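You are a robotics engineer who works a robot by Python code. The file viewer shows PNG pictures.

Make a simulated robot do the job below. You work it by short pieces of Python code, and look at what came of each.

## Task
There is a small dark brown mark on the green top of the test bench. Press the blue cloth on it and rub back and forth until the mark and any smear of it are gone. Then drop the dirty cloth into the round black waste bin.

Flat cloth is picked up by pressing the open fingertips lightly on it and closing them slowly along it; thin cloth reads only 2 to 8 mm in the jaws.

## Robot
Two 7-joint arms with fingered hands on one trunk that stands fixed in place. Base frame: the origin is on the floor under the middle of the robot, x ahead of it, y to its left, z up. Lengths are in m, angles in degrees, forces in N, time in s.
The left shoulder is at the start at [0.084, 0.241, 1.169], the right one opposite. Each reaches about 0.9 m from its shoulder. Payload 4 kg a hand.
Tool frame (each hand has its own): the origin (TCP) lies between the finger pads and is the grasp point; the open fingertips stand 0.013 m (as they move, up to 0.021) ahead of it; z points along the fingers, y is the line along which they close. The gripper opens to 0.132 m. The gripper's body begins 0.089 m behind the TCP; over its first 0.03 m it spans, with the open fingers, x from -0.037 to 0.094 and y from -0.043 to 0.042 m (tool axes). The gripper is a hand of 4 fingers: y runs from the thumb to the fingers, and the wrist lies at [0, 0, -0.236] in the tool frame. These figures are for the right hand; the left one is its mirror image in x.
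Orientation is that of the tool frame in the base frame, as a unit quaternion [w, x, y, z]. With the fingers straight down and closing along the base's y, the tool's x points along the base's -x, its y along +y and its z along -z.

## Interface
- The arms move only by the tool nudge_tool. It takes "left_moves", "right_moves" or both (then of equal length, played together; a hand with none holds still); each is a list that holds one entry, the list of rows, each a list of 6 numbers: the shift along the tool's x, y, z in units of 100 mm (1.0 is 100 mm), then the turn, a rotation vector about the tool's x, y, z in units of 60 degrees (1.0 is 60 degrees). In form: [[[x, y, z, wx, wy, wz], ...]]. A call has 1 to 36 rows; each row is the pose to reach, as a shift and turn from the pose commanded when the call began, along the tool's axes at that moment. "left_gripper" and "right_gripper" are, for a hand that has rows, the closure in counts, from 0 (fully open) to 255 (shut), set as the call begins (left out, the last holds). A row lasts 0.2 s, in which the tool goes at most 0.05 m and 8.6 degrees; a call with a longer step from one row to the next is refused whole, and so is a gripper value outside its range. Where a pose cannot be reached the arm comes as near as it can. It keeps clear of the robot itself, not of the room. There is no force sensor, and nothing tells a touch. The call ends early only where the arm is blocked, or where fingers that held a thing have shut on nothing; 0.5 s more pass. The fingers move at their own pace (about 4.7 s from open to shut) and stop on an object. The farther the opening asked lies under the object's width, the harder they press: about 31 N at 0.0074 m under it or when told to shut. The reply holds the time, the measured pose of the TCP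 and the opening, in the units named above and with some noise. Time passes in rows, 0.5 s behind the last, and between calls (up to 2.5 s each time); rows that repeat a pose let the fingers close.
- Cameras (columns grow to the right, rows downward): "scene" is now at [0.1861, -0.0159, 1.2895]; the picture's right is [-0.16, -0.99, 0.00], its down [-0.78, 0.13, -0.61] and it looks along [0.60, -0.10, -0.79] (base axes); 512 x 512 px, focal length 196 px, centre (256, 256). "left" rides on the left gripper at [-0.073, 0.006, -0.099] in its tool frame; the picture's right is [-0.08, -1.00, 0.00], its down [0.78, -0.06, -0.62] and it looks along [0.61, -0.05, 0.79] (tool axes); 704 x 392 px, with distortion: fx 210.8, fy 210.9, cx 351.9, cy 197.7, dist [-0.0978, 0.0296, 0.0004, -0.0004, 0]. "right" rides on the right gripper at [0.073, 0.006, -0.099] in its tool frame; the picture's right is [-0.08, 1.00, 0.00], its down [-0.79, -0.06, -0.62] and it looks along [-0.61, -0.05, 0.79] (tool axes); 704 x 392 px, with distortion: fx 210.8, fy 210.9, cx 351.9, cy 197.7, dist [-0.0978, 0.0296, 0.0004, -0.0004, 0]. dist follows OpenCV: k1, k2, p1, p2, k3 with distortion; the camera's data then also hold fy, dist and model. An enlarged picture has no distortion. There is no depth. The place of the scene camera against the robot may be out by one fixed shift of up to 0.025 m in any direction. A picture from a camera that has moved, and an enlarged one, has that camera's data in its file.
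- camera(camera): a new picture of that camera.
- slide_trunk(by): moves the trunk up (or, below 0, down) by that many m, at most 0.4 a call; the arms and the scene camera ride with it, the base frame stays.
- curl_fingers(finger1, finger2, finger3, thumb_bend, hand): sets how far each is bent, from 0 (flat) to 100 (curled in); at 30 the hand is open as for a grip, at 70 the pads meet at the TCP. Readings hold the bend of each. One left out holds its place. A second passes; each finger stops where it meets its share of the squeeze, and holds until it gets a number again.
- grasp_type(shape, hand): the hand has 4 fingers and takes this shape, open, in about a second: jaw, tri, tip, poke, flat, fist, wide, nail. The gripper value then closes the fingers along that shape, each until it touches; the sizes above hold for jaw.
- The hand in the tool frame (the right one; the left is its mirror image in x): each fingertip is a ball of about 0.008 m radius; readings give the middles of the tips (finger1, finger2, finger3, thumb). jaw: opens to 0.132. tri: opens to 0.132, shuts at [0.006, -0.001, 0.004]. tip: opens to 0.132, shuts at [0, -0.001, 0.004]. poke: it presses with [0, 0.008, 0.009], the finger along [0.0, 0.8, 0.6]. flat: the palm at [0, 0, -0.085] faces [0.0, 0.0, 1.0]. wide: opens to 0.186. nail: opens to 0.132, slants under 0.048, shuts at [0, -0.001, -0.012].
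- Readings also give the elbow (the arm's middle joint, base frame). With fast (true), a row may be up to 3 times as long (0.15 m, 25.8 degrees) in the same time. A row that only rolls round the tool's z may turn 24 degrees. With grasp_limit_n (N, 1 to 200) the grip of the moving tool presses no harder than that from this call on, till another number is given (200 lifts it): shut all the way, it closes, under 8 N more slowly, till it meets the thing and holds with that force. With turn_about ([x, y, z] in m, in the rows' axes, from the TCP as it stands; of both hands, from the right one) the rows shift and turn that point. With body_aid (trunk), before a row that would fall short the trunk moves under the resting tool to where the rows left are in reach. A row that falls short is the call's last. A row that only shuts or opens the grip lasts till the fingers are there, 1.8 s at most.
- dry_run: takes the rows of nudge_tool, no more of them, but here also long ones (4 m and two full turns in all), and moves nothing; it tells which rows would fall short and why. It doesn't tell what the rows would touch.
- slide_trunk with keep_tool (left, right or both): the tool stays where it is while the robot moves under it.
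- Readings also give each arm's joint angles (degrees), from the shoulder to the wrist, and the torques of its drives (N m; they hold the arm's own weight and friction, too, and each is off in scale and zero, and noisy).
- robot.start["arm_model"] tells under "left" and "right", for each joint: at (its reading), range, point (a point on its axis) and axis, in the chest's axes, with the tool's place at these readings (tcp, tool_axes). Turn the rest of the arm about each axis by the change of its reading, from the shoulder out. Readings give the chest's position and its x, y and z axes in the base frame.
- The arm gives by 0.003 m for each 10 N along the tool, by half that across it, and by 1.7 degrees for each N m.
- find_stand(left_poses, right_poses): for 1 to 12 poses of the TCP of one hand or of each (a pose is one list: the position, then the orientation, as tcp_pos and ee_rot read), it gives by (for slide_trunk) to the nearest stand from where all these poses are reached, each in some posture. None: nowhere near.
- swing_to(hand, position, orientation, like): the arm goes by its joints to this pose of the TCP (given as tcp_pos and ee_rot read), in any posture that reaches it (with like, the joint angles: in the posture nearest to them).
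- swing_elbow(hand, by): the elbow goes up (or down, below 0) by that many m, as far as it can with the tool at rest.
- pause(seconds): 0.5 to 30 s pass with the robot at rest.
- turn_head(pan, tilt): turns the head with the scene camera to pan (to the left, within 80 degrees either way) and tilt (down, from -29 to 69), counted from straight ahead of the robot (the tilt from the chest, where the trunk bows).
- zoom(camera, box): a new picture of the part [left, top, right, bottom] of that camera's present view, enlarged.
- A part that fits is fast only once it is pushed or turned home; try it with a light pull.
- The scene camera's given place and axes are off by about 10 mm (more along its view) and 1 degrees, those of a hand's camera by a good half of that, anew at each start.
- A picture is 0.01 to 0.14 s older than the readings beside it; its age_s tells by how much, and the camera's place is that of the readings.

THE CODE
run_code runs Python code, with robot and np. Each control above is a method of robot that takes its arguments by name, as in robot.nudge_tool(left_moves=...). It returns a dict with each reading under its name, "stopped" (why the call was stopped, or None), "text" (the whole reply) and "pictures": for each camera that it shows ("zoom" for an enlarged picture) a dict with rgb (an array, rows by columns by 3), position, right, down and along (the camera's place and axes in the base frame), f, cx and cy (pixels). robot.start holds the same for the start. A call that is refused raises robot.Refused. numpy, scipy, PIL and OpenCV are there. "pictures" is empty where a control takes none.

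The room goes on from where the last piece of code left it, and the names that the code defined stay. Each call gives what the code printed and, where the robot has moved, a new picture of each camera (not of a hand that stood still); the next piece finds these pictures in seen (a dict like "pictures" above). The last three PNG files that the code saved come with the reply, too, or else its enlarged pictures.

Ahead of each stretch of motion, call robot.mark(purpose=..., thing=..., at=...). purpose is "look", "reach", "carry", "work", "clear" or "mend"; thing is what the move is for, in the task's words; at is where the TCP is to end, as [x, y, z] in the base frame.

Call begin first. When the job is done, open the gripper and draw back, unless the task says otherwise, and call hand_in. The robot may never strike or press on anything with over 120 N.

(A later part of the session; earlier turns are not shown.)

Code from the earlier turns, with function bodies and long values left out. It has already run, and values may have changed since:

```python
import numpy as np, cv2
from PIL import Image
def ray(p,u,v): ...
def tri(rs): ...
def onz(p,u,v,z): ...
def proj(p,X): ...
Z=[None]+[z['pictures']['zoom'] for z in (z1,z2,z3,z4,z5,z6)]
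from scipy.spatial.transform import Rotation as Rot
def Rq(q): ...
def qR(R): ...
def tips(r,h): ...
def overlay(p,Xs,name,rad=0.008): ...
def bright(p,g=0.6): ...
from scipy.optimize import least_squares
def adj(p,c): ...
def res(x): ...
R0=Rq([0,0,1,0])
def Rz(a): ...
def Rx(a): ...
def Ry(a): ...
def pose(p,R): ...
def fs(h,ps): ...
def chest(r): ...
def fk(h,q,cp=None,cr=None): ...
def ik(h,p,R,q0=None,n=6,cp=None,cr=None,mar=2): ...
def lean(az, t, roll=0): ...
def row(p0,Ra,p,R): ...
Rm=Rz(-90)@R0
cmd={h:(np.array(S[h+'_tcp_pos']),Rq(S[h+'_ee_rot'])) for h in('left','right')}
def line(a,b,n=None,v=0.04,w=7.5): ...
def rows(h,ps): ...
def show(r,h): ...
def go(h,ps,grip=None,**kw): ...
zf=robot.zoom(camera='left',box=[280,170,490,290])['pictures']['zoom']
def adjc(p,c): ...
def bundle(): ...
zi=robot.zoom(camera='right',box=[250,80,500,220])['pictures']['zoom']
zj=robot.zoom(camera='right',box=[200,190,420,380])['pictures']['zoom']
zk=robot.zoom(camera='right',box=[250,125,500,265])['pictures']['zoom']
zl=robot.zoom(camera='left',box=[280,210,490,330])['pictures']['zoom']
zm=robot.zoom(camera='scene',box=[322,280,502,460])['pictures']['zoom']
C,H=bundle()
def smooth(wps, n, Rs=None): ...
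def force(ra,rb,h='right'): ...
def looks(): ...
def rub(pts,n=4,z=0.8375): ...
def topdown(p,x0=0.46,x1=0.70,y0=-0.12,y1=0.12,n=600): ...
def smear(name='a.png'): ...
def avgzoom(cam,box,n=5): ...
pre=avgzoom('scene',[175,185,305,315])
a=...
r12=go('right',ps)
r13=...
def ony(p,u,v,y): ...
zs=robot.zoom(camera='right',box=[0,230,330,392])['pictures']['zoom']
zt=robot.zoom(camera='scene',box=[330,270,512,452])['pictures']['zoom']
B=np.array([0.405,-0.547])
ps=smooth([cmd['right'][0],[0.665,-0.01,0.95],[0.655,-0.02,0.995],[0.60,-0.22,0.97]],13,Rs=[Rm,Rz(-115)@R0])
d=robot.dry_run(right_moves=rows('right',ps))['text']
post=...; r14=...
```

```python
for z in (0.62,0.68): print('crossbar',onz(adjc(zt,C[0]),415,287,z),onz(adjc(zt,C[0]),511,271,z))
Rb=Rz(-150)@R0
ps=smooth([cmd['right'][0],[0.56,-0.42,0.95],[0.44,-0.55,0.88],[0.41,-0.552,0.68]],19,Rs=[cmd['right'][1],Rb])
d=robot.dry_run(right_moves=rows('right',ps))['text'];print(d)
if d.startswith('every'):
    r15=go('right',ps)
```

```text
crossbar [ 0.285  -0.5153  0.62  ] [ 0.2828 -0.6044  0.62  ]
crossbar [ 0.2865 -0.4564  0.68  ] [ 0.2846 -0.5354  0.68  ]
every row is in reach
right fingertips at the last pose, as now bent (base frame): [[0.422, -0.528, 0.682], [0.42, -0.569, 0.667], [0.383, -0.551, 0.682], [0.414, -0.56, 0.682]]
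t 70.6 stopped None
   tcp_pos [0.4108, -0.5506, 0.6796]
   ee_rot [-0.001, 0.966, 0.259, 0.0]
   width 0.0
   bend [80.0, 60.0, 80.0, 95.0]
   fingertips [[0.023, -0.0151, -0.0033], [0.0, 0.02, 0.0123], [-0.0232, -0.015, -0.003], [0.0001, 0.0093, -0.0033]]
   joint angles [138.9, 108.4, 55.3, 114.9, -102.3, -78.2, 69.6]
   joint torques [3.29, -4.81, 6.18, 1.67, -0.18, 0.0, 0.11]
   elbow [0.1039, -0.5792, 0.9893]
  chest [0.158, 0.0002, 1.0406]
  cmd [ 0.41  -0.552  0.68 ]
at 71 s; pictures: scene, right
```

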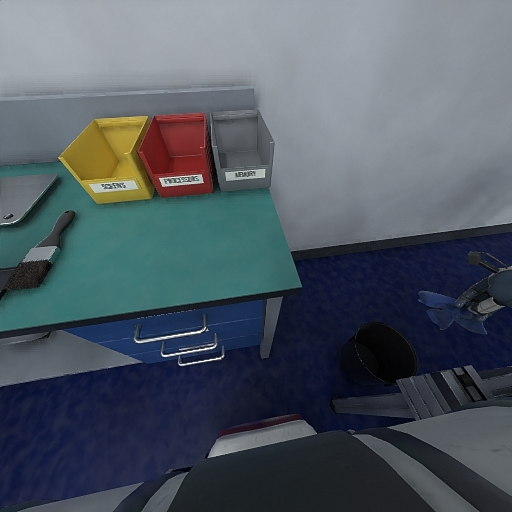

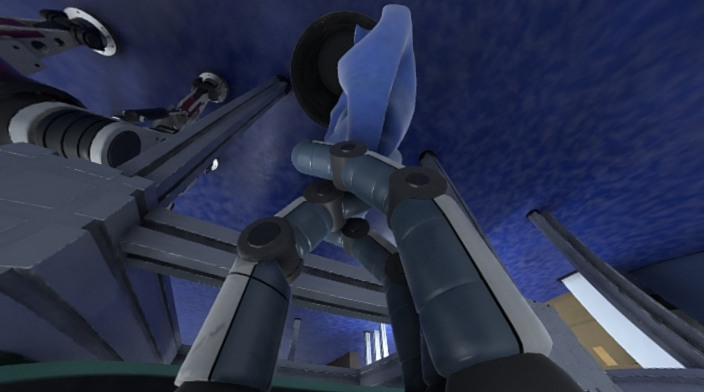

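```python
R15=seen['right'];p=adjc(R15,C[2])
im=cv2.resize(bright(R15,0.55)['rgb'],None,fx=2,fy=2)
for a in np.linspace(0,6.28,24):
    u=proj(p,[0.4025+0.119*np.cos(a),-0.5473+0.119*np.sin(a),0.272])*2;cv2.circle(im,(int(u[0]),int(u[1])),2,(255,0,0),-1)
Image.fromarray(im).save('a.png')
print(p['position'])
for u in [(5,362),(170,372),(5,385),(600,380)]:
    o,d=ray(p,*u);print(u,d,[o+d*(xx-o[0])/d[0] for xx in (0.25,0.2)])
for q,u in [(zs,(362,186)),(zs,(415,228)),(zj,(268,121)),(zj,(338,256))]:
    o,d=ray(adjc(q,C[2]),*u);print([o+d*(zz-o[2])/d[2] for zz in (0.75,0.8,0.85)])
zu=robot.zoom(camera='scene',box=[400,240,512,352])['pictures']['zoom'];Image.fromarray(bright(zu)['rgb']).save('b.png')
```

```text
[ 0.4722 -0.5266  0.7696]
(5, 362) [-0.8815  0.4498 -0.1437] [array([ 0.25  , -0.4132,  0.7334]), array([ 0.2   , -0.3877,  0.7252])]
(170, 372) [-0.9782  0.1574 -0.1352] [array([ 0.25  , -0.4909,  0.7389]), array([ 0.2   , -0.4828,  0.732 ])]
(5, 385) [-0.9003  0.4205 -0.1124] [array([ 0.25  , -0.4228,  0.7419]), array([ 0.2   , -0.3995,  0.7356])]
(600, 380) [-0.3533 -0.9292 -0.1089] [array([ 0.25  , -1.1112,  0.7011]), array([ 0.2   , -1.2427,  0.6857])]
[array([ 0.2783, -0.3518,  0.75  ]), array([ 0.3862, -0.2389,  0.8   ]), array([ 0.4942, -0.1261,  0.85  ])]
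[array([ 0.2708, -0.4567,  0.75  ]), array([ 0.3808, -0.3149,  0.8   ]), array([ 0.4908, -0.1731,  0.85  ])]
[array([ 0.262 , -0.3459,  0.75  ]), array([ 0.3001, -0.2819,  0.8   ]), array([ 0.3382, -0.2179,  0.85  ])]
[array([ 0.2573, -0.8757,  0.75  ]), array([ 0.296 , -0.7457,  0.8   ]), array([ 0.3347, -0.6156,  0.85  ])]
at 71 s; pictures: a.png, b.png
```

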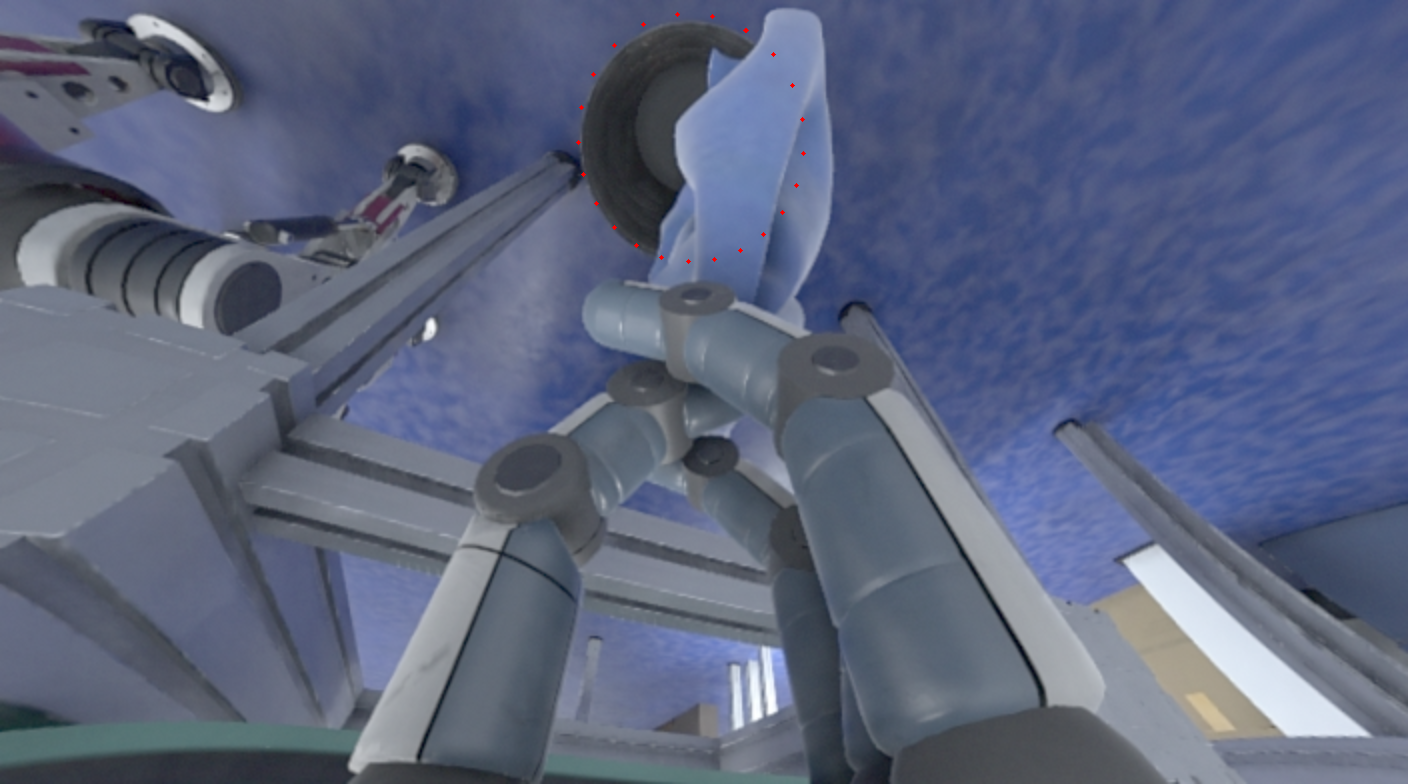

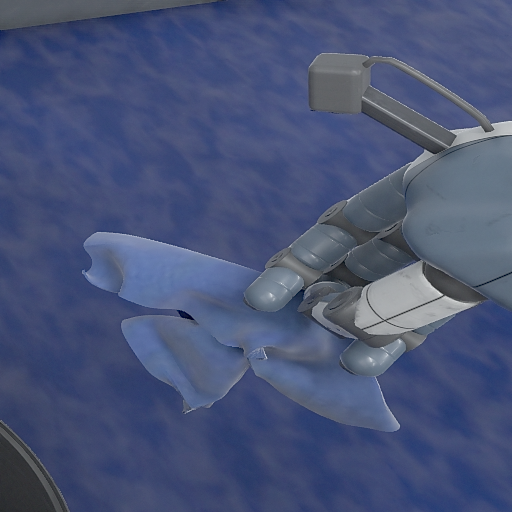

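```python
robot.mark(purpose='look',thing='waste bin and the conveyor beside it',at=[0.41,-0.552,0.68])
r16=robot.turn_head(pan=-70,tilt=45)
print(r16['text'][-400:])
print('cloth tip',tri([ray(p,398,6),ray(adjc(zu,C[0]),88,240)]))
```

```text
.003], [0.0001, 0.0093, -0.0033]]
right_joint angles: [138.9, 108.4, 55.3, 114.9, -102.3, -78.2, 69.6]
right_joint torques: [3.66, -5.69, 5.83, 1.01, -0.04, 0.01, 0.05]
right_elbow: [0.1039, -0.5792, 0.9893]
trunk travel left (down, up): [-0.052, 0.299]
chest position: [0.158, 0.0002, 1.0405]
chest axes: [[0.8717, 0.0, -0.4901], [0.0, 1.0, 0.0], [0.4901, 0.0, 0.8717]]
head pan, tilt: [-70.1, 45.1]
cloth tip (array([ 0.5026, -0.5463,  0.5897]), [0.0008, 0.0008])
at 73 s; pictures: scene
```

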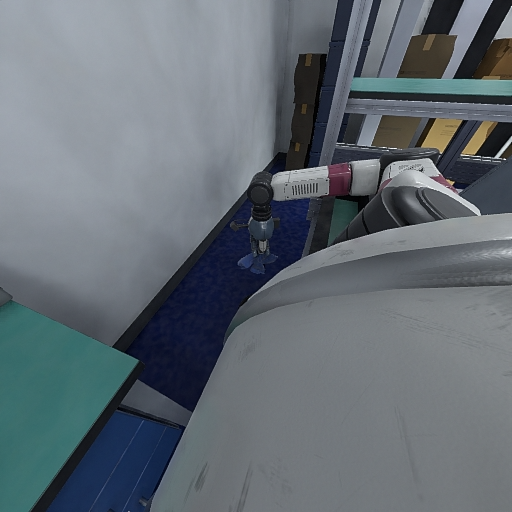

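```python
zv=robot.zoom(camera='scene',box=[280,90,512,290])['pictures']['zoom'];Image.fromarray(cv2.resize(bright(zv,0.75)['rgb'],None,fx=1.6,fy=1.6)).save('a.png')
s2=adjc(seen['scene'],C[0]);print(s2['position'])
for u in [(335,200),(358,202),(328,245)]: print('top',onz(s2,*u,0.76))
for u in [(462,192),(511,152),(480,213)]: print('box',[ony(s2,*u,y) for y in (-0.45,-0.6,-0.8)])
ri=adjc(zj,C[2])
for u in [(50,205),(0,230),(0,290)]: print('box r',[ony(ri,*u,y) for y in (-0.45,-0.6,-0.8)])
CP,CR=chest(r16)
q=np.array(r16['right_joint angles'])
Rc=Ry(12)@Rb;print(Rc[:,2])
for pp,RR in line(cmd['right'],([0.378,-0.545,0.48],Rc),n=6):
    for it in range(20):
        a,b,P,A=fk('right',q);J=np.vstack([np.cross(A,a-P).T,A.T]);q=q+0.5*np.degrees(np.linalg.pinv(J)@np.r_[pp-a,Rot.from_matrix(RR@b.T).as_rotvec()])
    print(pp,q.round(),'elbow',P[3],'wrist',P[5])
```

```text
[ 0.2637 -0.0784  1.1587]
top [ 0.2157 -0.8667  0.76  ]
top [ 0.1284 -0.8815  0.76  ]
top [ 0.2142 -0.5752  0.76  ]
box [array([ 0.0673, -0.45  ,  1.0168]), array([-0.0121, -0.6   ,  0.9595]), array([-0.1178, -0.8   ,  0.8832])]
box [array([ 0.0501, -0.45  ,  1.0747]), array([-0.0361, -0.6   ,  1.0409]), array([-0.1511, -0.8   ,  0.9957])]
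box [array([ 0.0264, -0.45  ,  0.9887]), array([-0.0695, -0.6   ,  0.9201]), array([-0.1972, -0.8   ,  0.8286])]
box r [array([-0.119 , -0.45  ,  0.8197]), array([-0.2858, -0.6   ,  0.7392]), array([-0.5082, -0.8   ,  0.6319])]
box r [array([-0.1719, -0.45  ,  0.8578]), array([-0.3516, -0.6   ,  0.7866]), array([-0.5911, -0.8   ,  0.6916])]
box r [array([-0.0967, -0.45  ,  0.9425]), array([-0.2581, -0.6   ,  0.8918]), array([-0.4732, -0.8   ,  0.8242])]
[-0.2079  0.     -0.9781]
[ 0.4076 -0.5515  0.6652] [ 138.  107.   53.  114. -103.  -76.   70.] elbow [ 0.106  -0.5757  0.9875] wrist [ 0.4114 -0.5516  0.9015]
[ 0.4017 -0.5502  0.6281] [ 137.  104.   47.  111. -103.  -70.   71.] elbow [ 0.1251 -0.5797  0.9928] wrist [ 0.4147 -0.5503  0.8641]
[ 0.394  -0.5485  0.58  ] [ 135.   96.   38.  106. -102.  -61.   74.] elbow [ 0.1642 -0.5842  1.0026] wrist [ 0.4188 -0.5486  0.815 ]
[ 0.3863 -0.5468  0.5319] [129.  85.  30.  99. -96. -48.  76.] elbow [ 0.2251 -0.5815  1.0121] wrist [ 0.423  -0.5469  0.7653]
[ 0.3804 -0.5455  0.4948] [120.  76.  28.  93. -89. -40.  75.] elbow [ 0.2741 -0.5701  1.0052] wrist [ 0.4261 -0.5456  0.7267]
[ 0.378 -0.545  0.48 ] [116.  73.  29.  91. -86. -37.  75.] elbow [ 0.2901 -0.5642  0.9976] wrist [ 0.4273 -0.5451  0.7111]
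at 73 s; pictures: a.png
```

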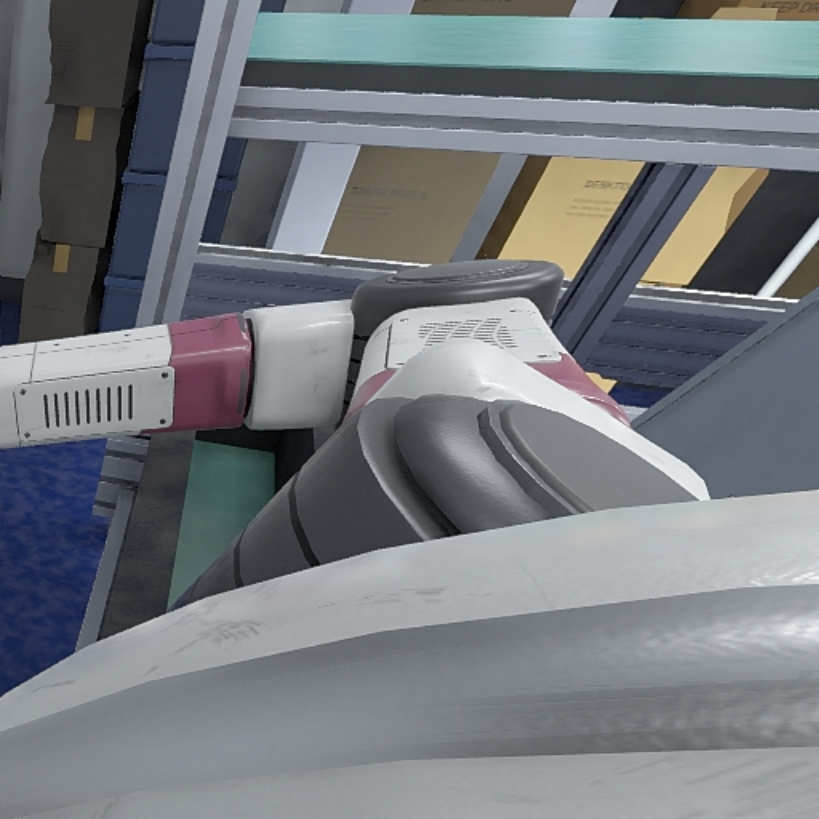

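```python
def sim(q,ps):
    q=np.array(q,float)
    for pp,RR in ps:
        for it in range(12):
            a,b,P,A=fk('right',q);J=np.vstack([np.cross(A,a-P).T,A.T]);q=q+0.5*np.degrees(np.linalg.pinv(J)@np.r_[pp-a,Rot.from_matrix(RR@b.T).as_rotvec()])
    return q,P[3]
print(sim(r14['right_joint angles'],ps),r15['right_joint angles'],r15['right_elbow'])
ps2=smooth([cmd['right'][0],[0.405,-0.55,0.58],[0.38,-0.543,0.50]],10,Rs=[Rb,Rc])
print(sim(r16['right_joint angles'],ps2))
d=robot.dry_run(right_moves=rows('right',ps2));print(d['text'],d.keys())
```

```text
(array([ 154.2538,  113.0546,   46.3075,  115.0862, -106.4108,  -85.7992,
         67.7008]), array([ 0.0938, -0.5654,  0.948 ])) [138.9, 108.4, 55.3, 114.9, -102.3, -78.2, 69.6] [0.1039, -0.5792, 0.9893]
(array([120.0398,  76.5142,  29.7481,  93.8905, -89.9345, -42.031 ,
        75.722 ]), array([ 0.2704, -0.5713,  1.0054]))
every row is in reach
right fingertips at the last pose, as now bent (base frame): [[0.393, -0.519, 0.499], [0.387, -0.56, 0.485], [0.354, -0.542, 0.508], [0.385, -0.551, 0.501]] dict_keys(['stopped', 'text', 'every row is in reach', 'right fingertips at the last pose, as now bent (base frame)', 'pictures'])
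at 73 s; pictures: scene
```

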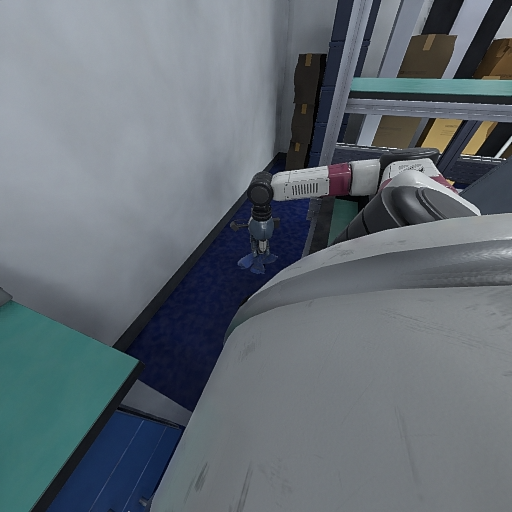

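```python
robot.mark(purpose='carry',thing='dirty cloth to the waste bin',at=[0.383,-0.541,0.46])
r17=go('right',line(cmd['right'],([0.40,-0.547,0.565],Ry(9)@Rb),n=6))
if r17['stopped'] is None and r17['right_elbow'][2]>0.96:
    ps=line(cmd['right'],([0.383,-0.541,0.46],Ry(10)@Rb),n=6)
    d=robot.dry_run(right_moves=rows('right',ps))['text'];print(d)
    if d.startswith('every'): r18=go('right',ps)
```

```text
t 74.6 stopped None
   tcp_pos [0.3998, -0.5487, 0.5628]
   ee_rot [-0.019, 0.963, 0.258, -0.077]
   width 0.0
   bend [80.0, 60.0, 80.0, 95.0]
   fingertips [[0.023, -0.0151, -0.0033], [0.0007, 0.0211, 0.0121], [-0.0232, -0.015, -0.003], [0.0005, 0.0106, -0.0022]]
   joint angles [130.8, 88.6, 35.7, 101.2, -97.0, -56.9, 74.6]
   joint torques [7.73, -3.47, 4.98, 0.51, -0.1, -0.2, 0.14]
   elbow [0.2044, -0.5868, 1.0104]
  chest [0.1581, 0.0002, 1.0405]
  cmd [ 0.4   -0.547  0.565]
every row is in reach
right fingertips at the last pose, as now bent (base frame): [[0.396, -0.517, 0.46], [0.391, -0.558, 0.445], [0.356, -0.54, 0.467], [0.388, -0.549, 0.461]]
t 76.7 stopped None
   tcp_pos [0.3829, -0.5397, 0.4595]
   ee_rot [-0.024, 0.962, 0.258, -0.082]
   width 0.0
   bend [80.0, 60.0, 80.0, 95.0]
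   fingertips [[0.023, -0.0151, -0.0033], [0.0007, 0.0211, 0.0121], [-0.0232, -0.015, -0.003], [0.0005, 0.0106, -0.0022]]
   joint angles [110.6, 69.9, 30.6, 88.0, -85.9, -31.6, 75.5]
   joint torques [9.9, 0.9, 2.21, -0.32, 0.0, -0.17, 0.08]
   elbow [0.3021, -0.5581, 0.9883]
  chest [0.158, 0.0002, 1.0406]
  cmd [ 0.383 -0.541  0.46 ]
at 77 s; pictures: scene, right
```

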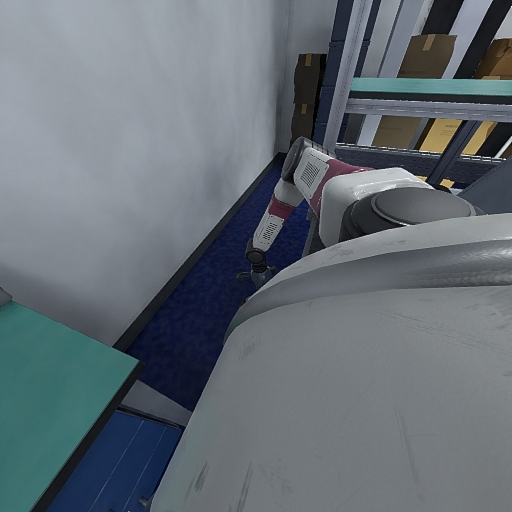

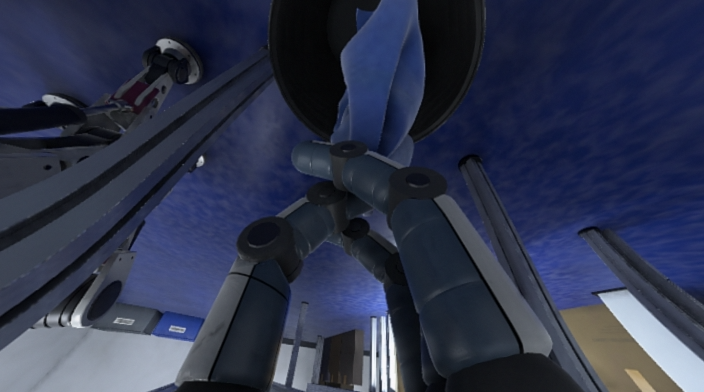

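```python
p=adjc(seen['right'],C[2])
Q=np.array([onz(p,*u,0.27)[:2] for u in [(271,5),(268,40),(278,85),(300,119),(325,138),(420,139),(455,108),(478,65),(486,20)]])
s=least_squares(lambda b:np.linalg.norm(Q-b[:2],axis=1)-b[2],[0.4,-0.55,0.12]);print('rim',s.x)
if np.linalg.norm(s.x[:2]-[0.398,-0.547])<0.025:
    robot.mark(purpose='clear',thing='dirty cloth into the waste bin',at=[0.383,-0.541,0.46])
    r19=go('right',[cmd['right']]*5,grip=0)
    Image.fromarray(cv2.resize(bright(robot.camera(camera='right')['pictures']['right'],0.55)['rgb'],None,fx=1.5,fy=1.5)).save('a.png')
```

```text
rim [ 0.4009 -0.5477  0.1179]
t 78.4 stopped None
   tcp_pos [0.3827, -0.5398, 0.4596]
   ee_rot [-0.023, 0.963, 0.257, -0.082]
   width 0.1319
   bend [30.0, 30.0, 30.0, 30.0]
   fingertips [[0.0232, 0.0735, 0.0053], [-0.0003, 0.0734, 0.0045], [-0.0234, 0.0736, 0.005], [0.0002, -0.0758, 0.0024]]
   joint angles [110.6, 70.0, 30.6, 88.1, -86.0, -31.6, 75.6]
   joint torques [10.03, 0.49, 2.32, -0.67, 0.05, -0.21, 0.07]
   elbow [0.3021, -0.5581, 0.9883]
  chest [0.158, 0.0002, 1.0405]
  cmd [ 0.383 -0.541  0.46 ]
at 78 s; pictures: scene, right, a.png
```

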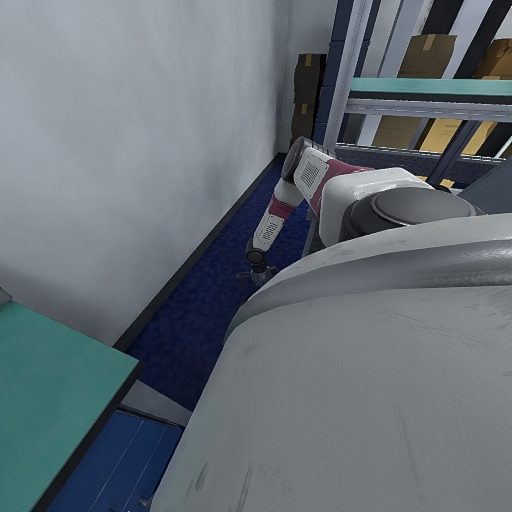

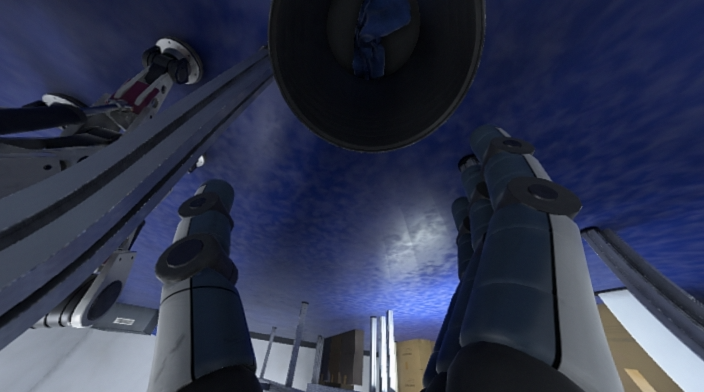

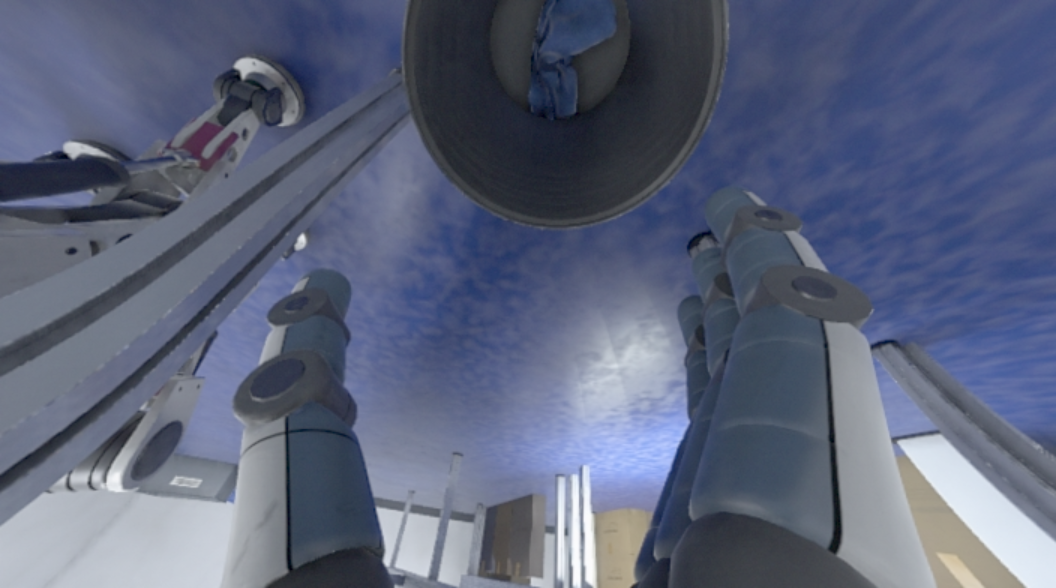

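```python
robot.mark(purpose='clear',thing='waste bin',at=[0.52,-0.52,0.80])
ps=smooth([cmd['right'][0],[0.45,-0.545,0.56],[0.52,-0.52,0.80]],13,Rs=[cmd['right'][1],Rb])
d=robot.dry_run(right_moves=rows('right',ps))['text'];print(d,sim(r19['right_joint angles'],ps))
if d.startswith('every'): r20=go('right',ps)
Image.fromarray(robot.camera(camera='left')['pictures']['left']['rgb']).save('a.png')
Image.fromarray(avgzoom('left',[290,230,470,330],3)['rgb']).save('b.png')
Image.fromarray(bright(robot.zoom(camera='right',box=[240,30,440,160])['pictures']['zoom'])['rgb']).save('c.png')
```

```text
every row is in reach
right fingertips at the last pose, as now bent (base frame): [[0.577, -0.573, 0.794], [0.557, -0.584, 0.794], [0.537, -0.596, 0.794], [0.482, -0.454, 0.796]] (array([157.0882,  89.4446,  52.9318, 106.6314, -89.4845, -90.5449,
        77.0745]), array([ 0.2084, -0.584 ,  1.033 ]))
t 81.3 stopped None
   tcp_pos [0.5195, -0.5201, 0.8]
   ee_rot [0.0, 0.966, 0.258, 0.001]
   width 0.1319
   bend [30.0, 30.0, 30.0, 30.0]
   fingertips [[0.0232, 0.0735, 0.0053], [-0.0003, 0.0734, 0.0045], [-0.0234, 0.0736, 0.005], [0.0002, -0.0758, 0.0024]]
   joint angles [156.7, 89.4, 53.0, 106.4, -89.4, -90.3, 77.0]
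   joint torques [9.57, -8.6, 7.1, -0.14, 0.0, -0.04, 0.06]
   elbow [0.2055, -0.5823, 1.0334]
  chest [0.158, 0.0002, 1.0405]
  cmd [ 0.52 -0.52  0.8 ]
at 81 s; pictures: scene, right, a.png, b.png, c.png
```

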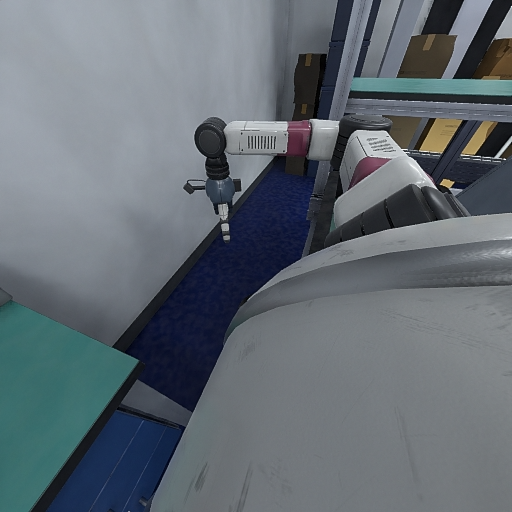

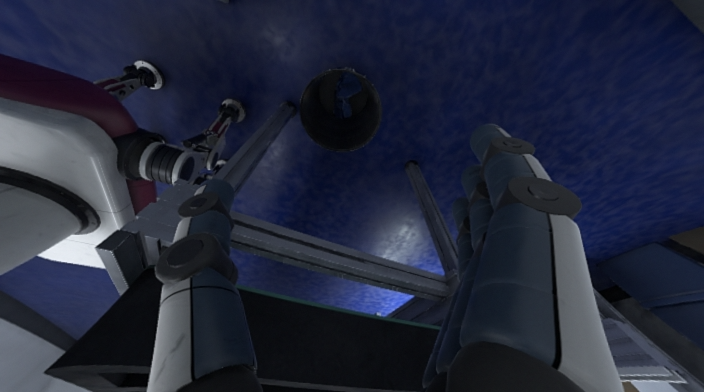

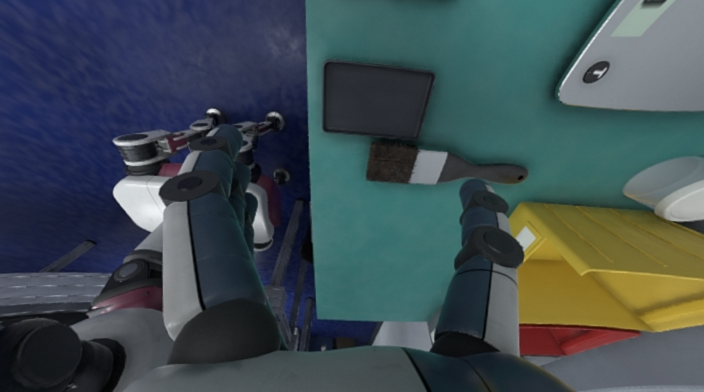

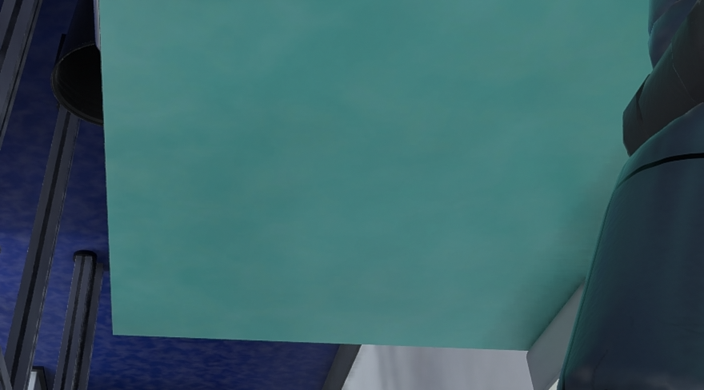

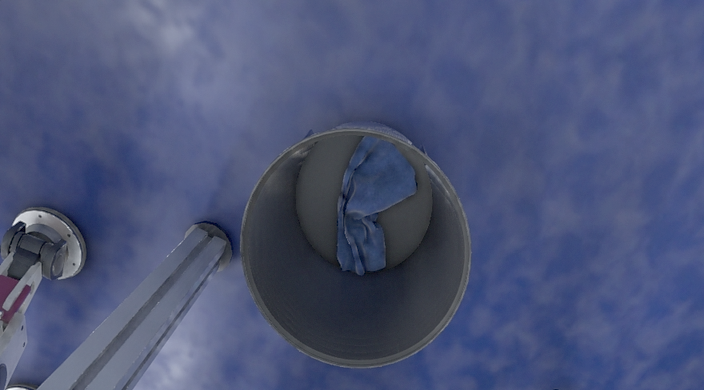

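Request:
hand_in()

```text
Handed in.
```

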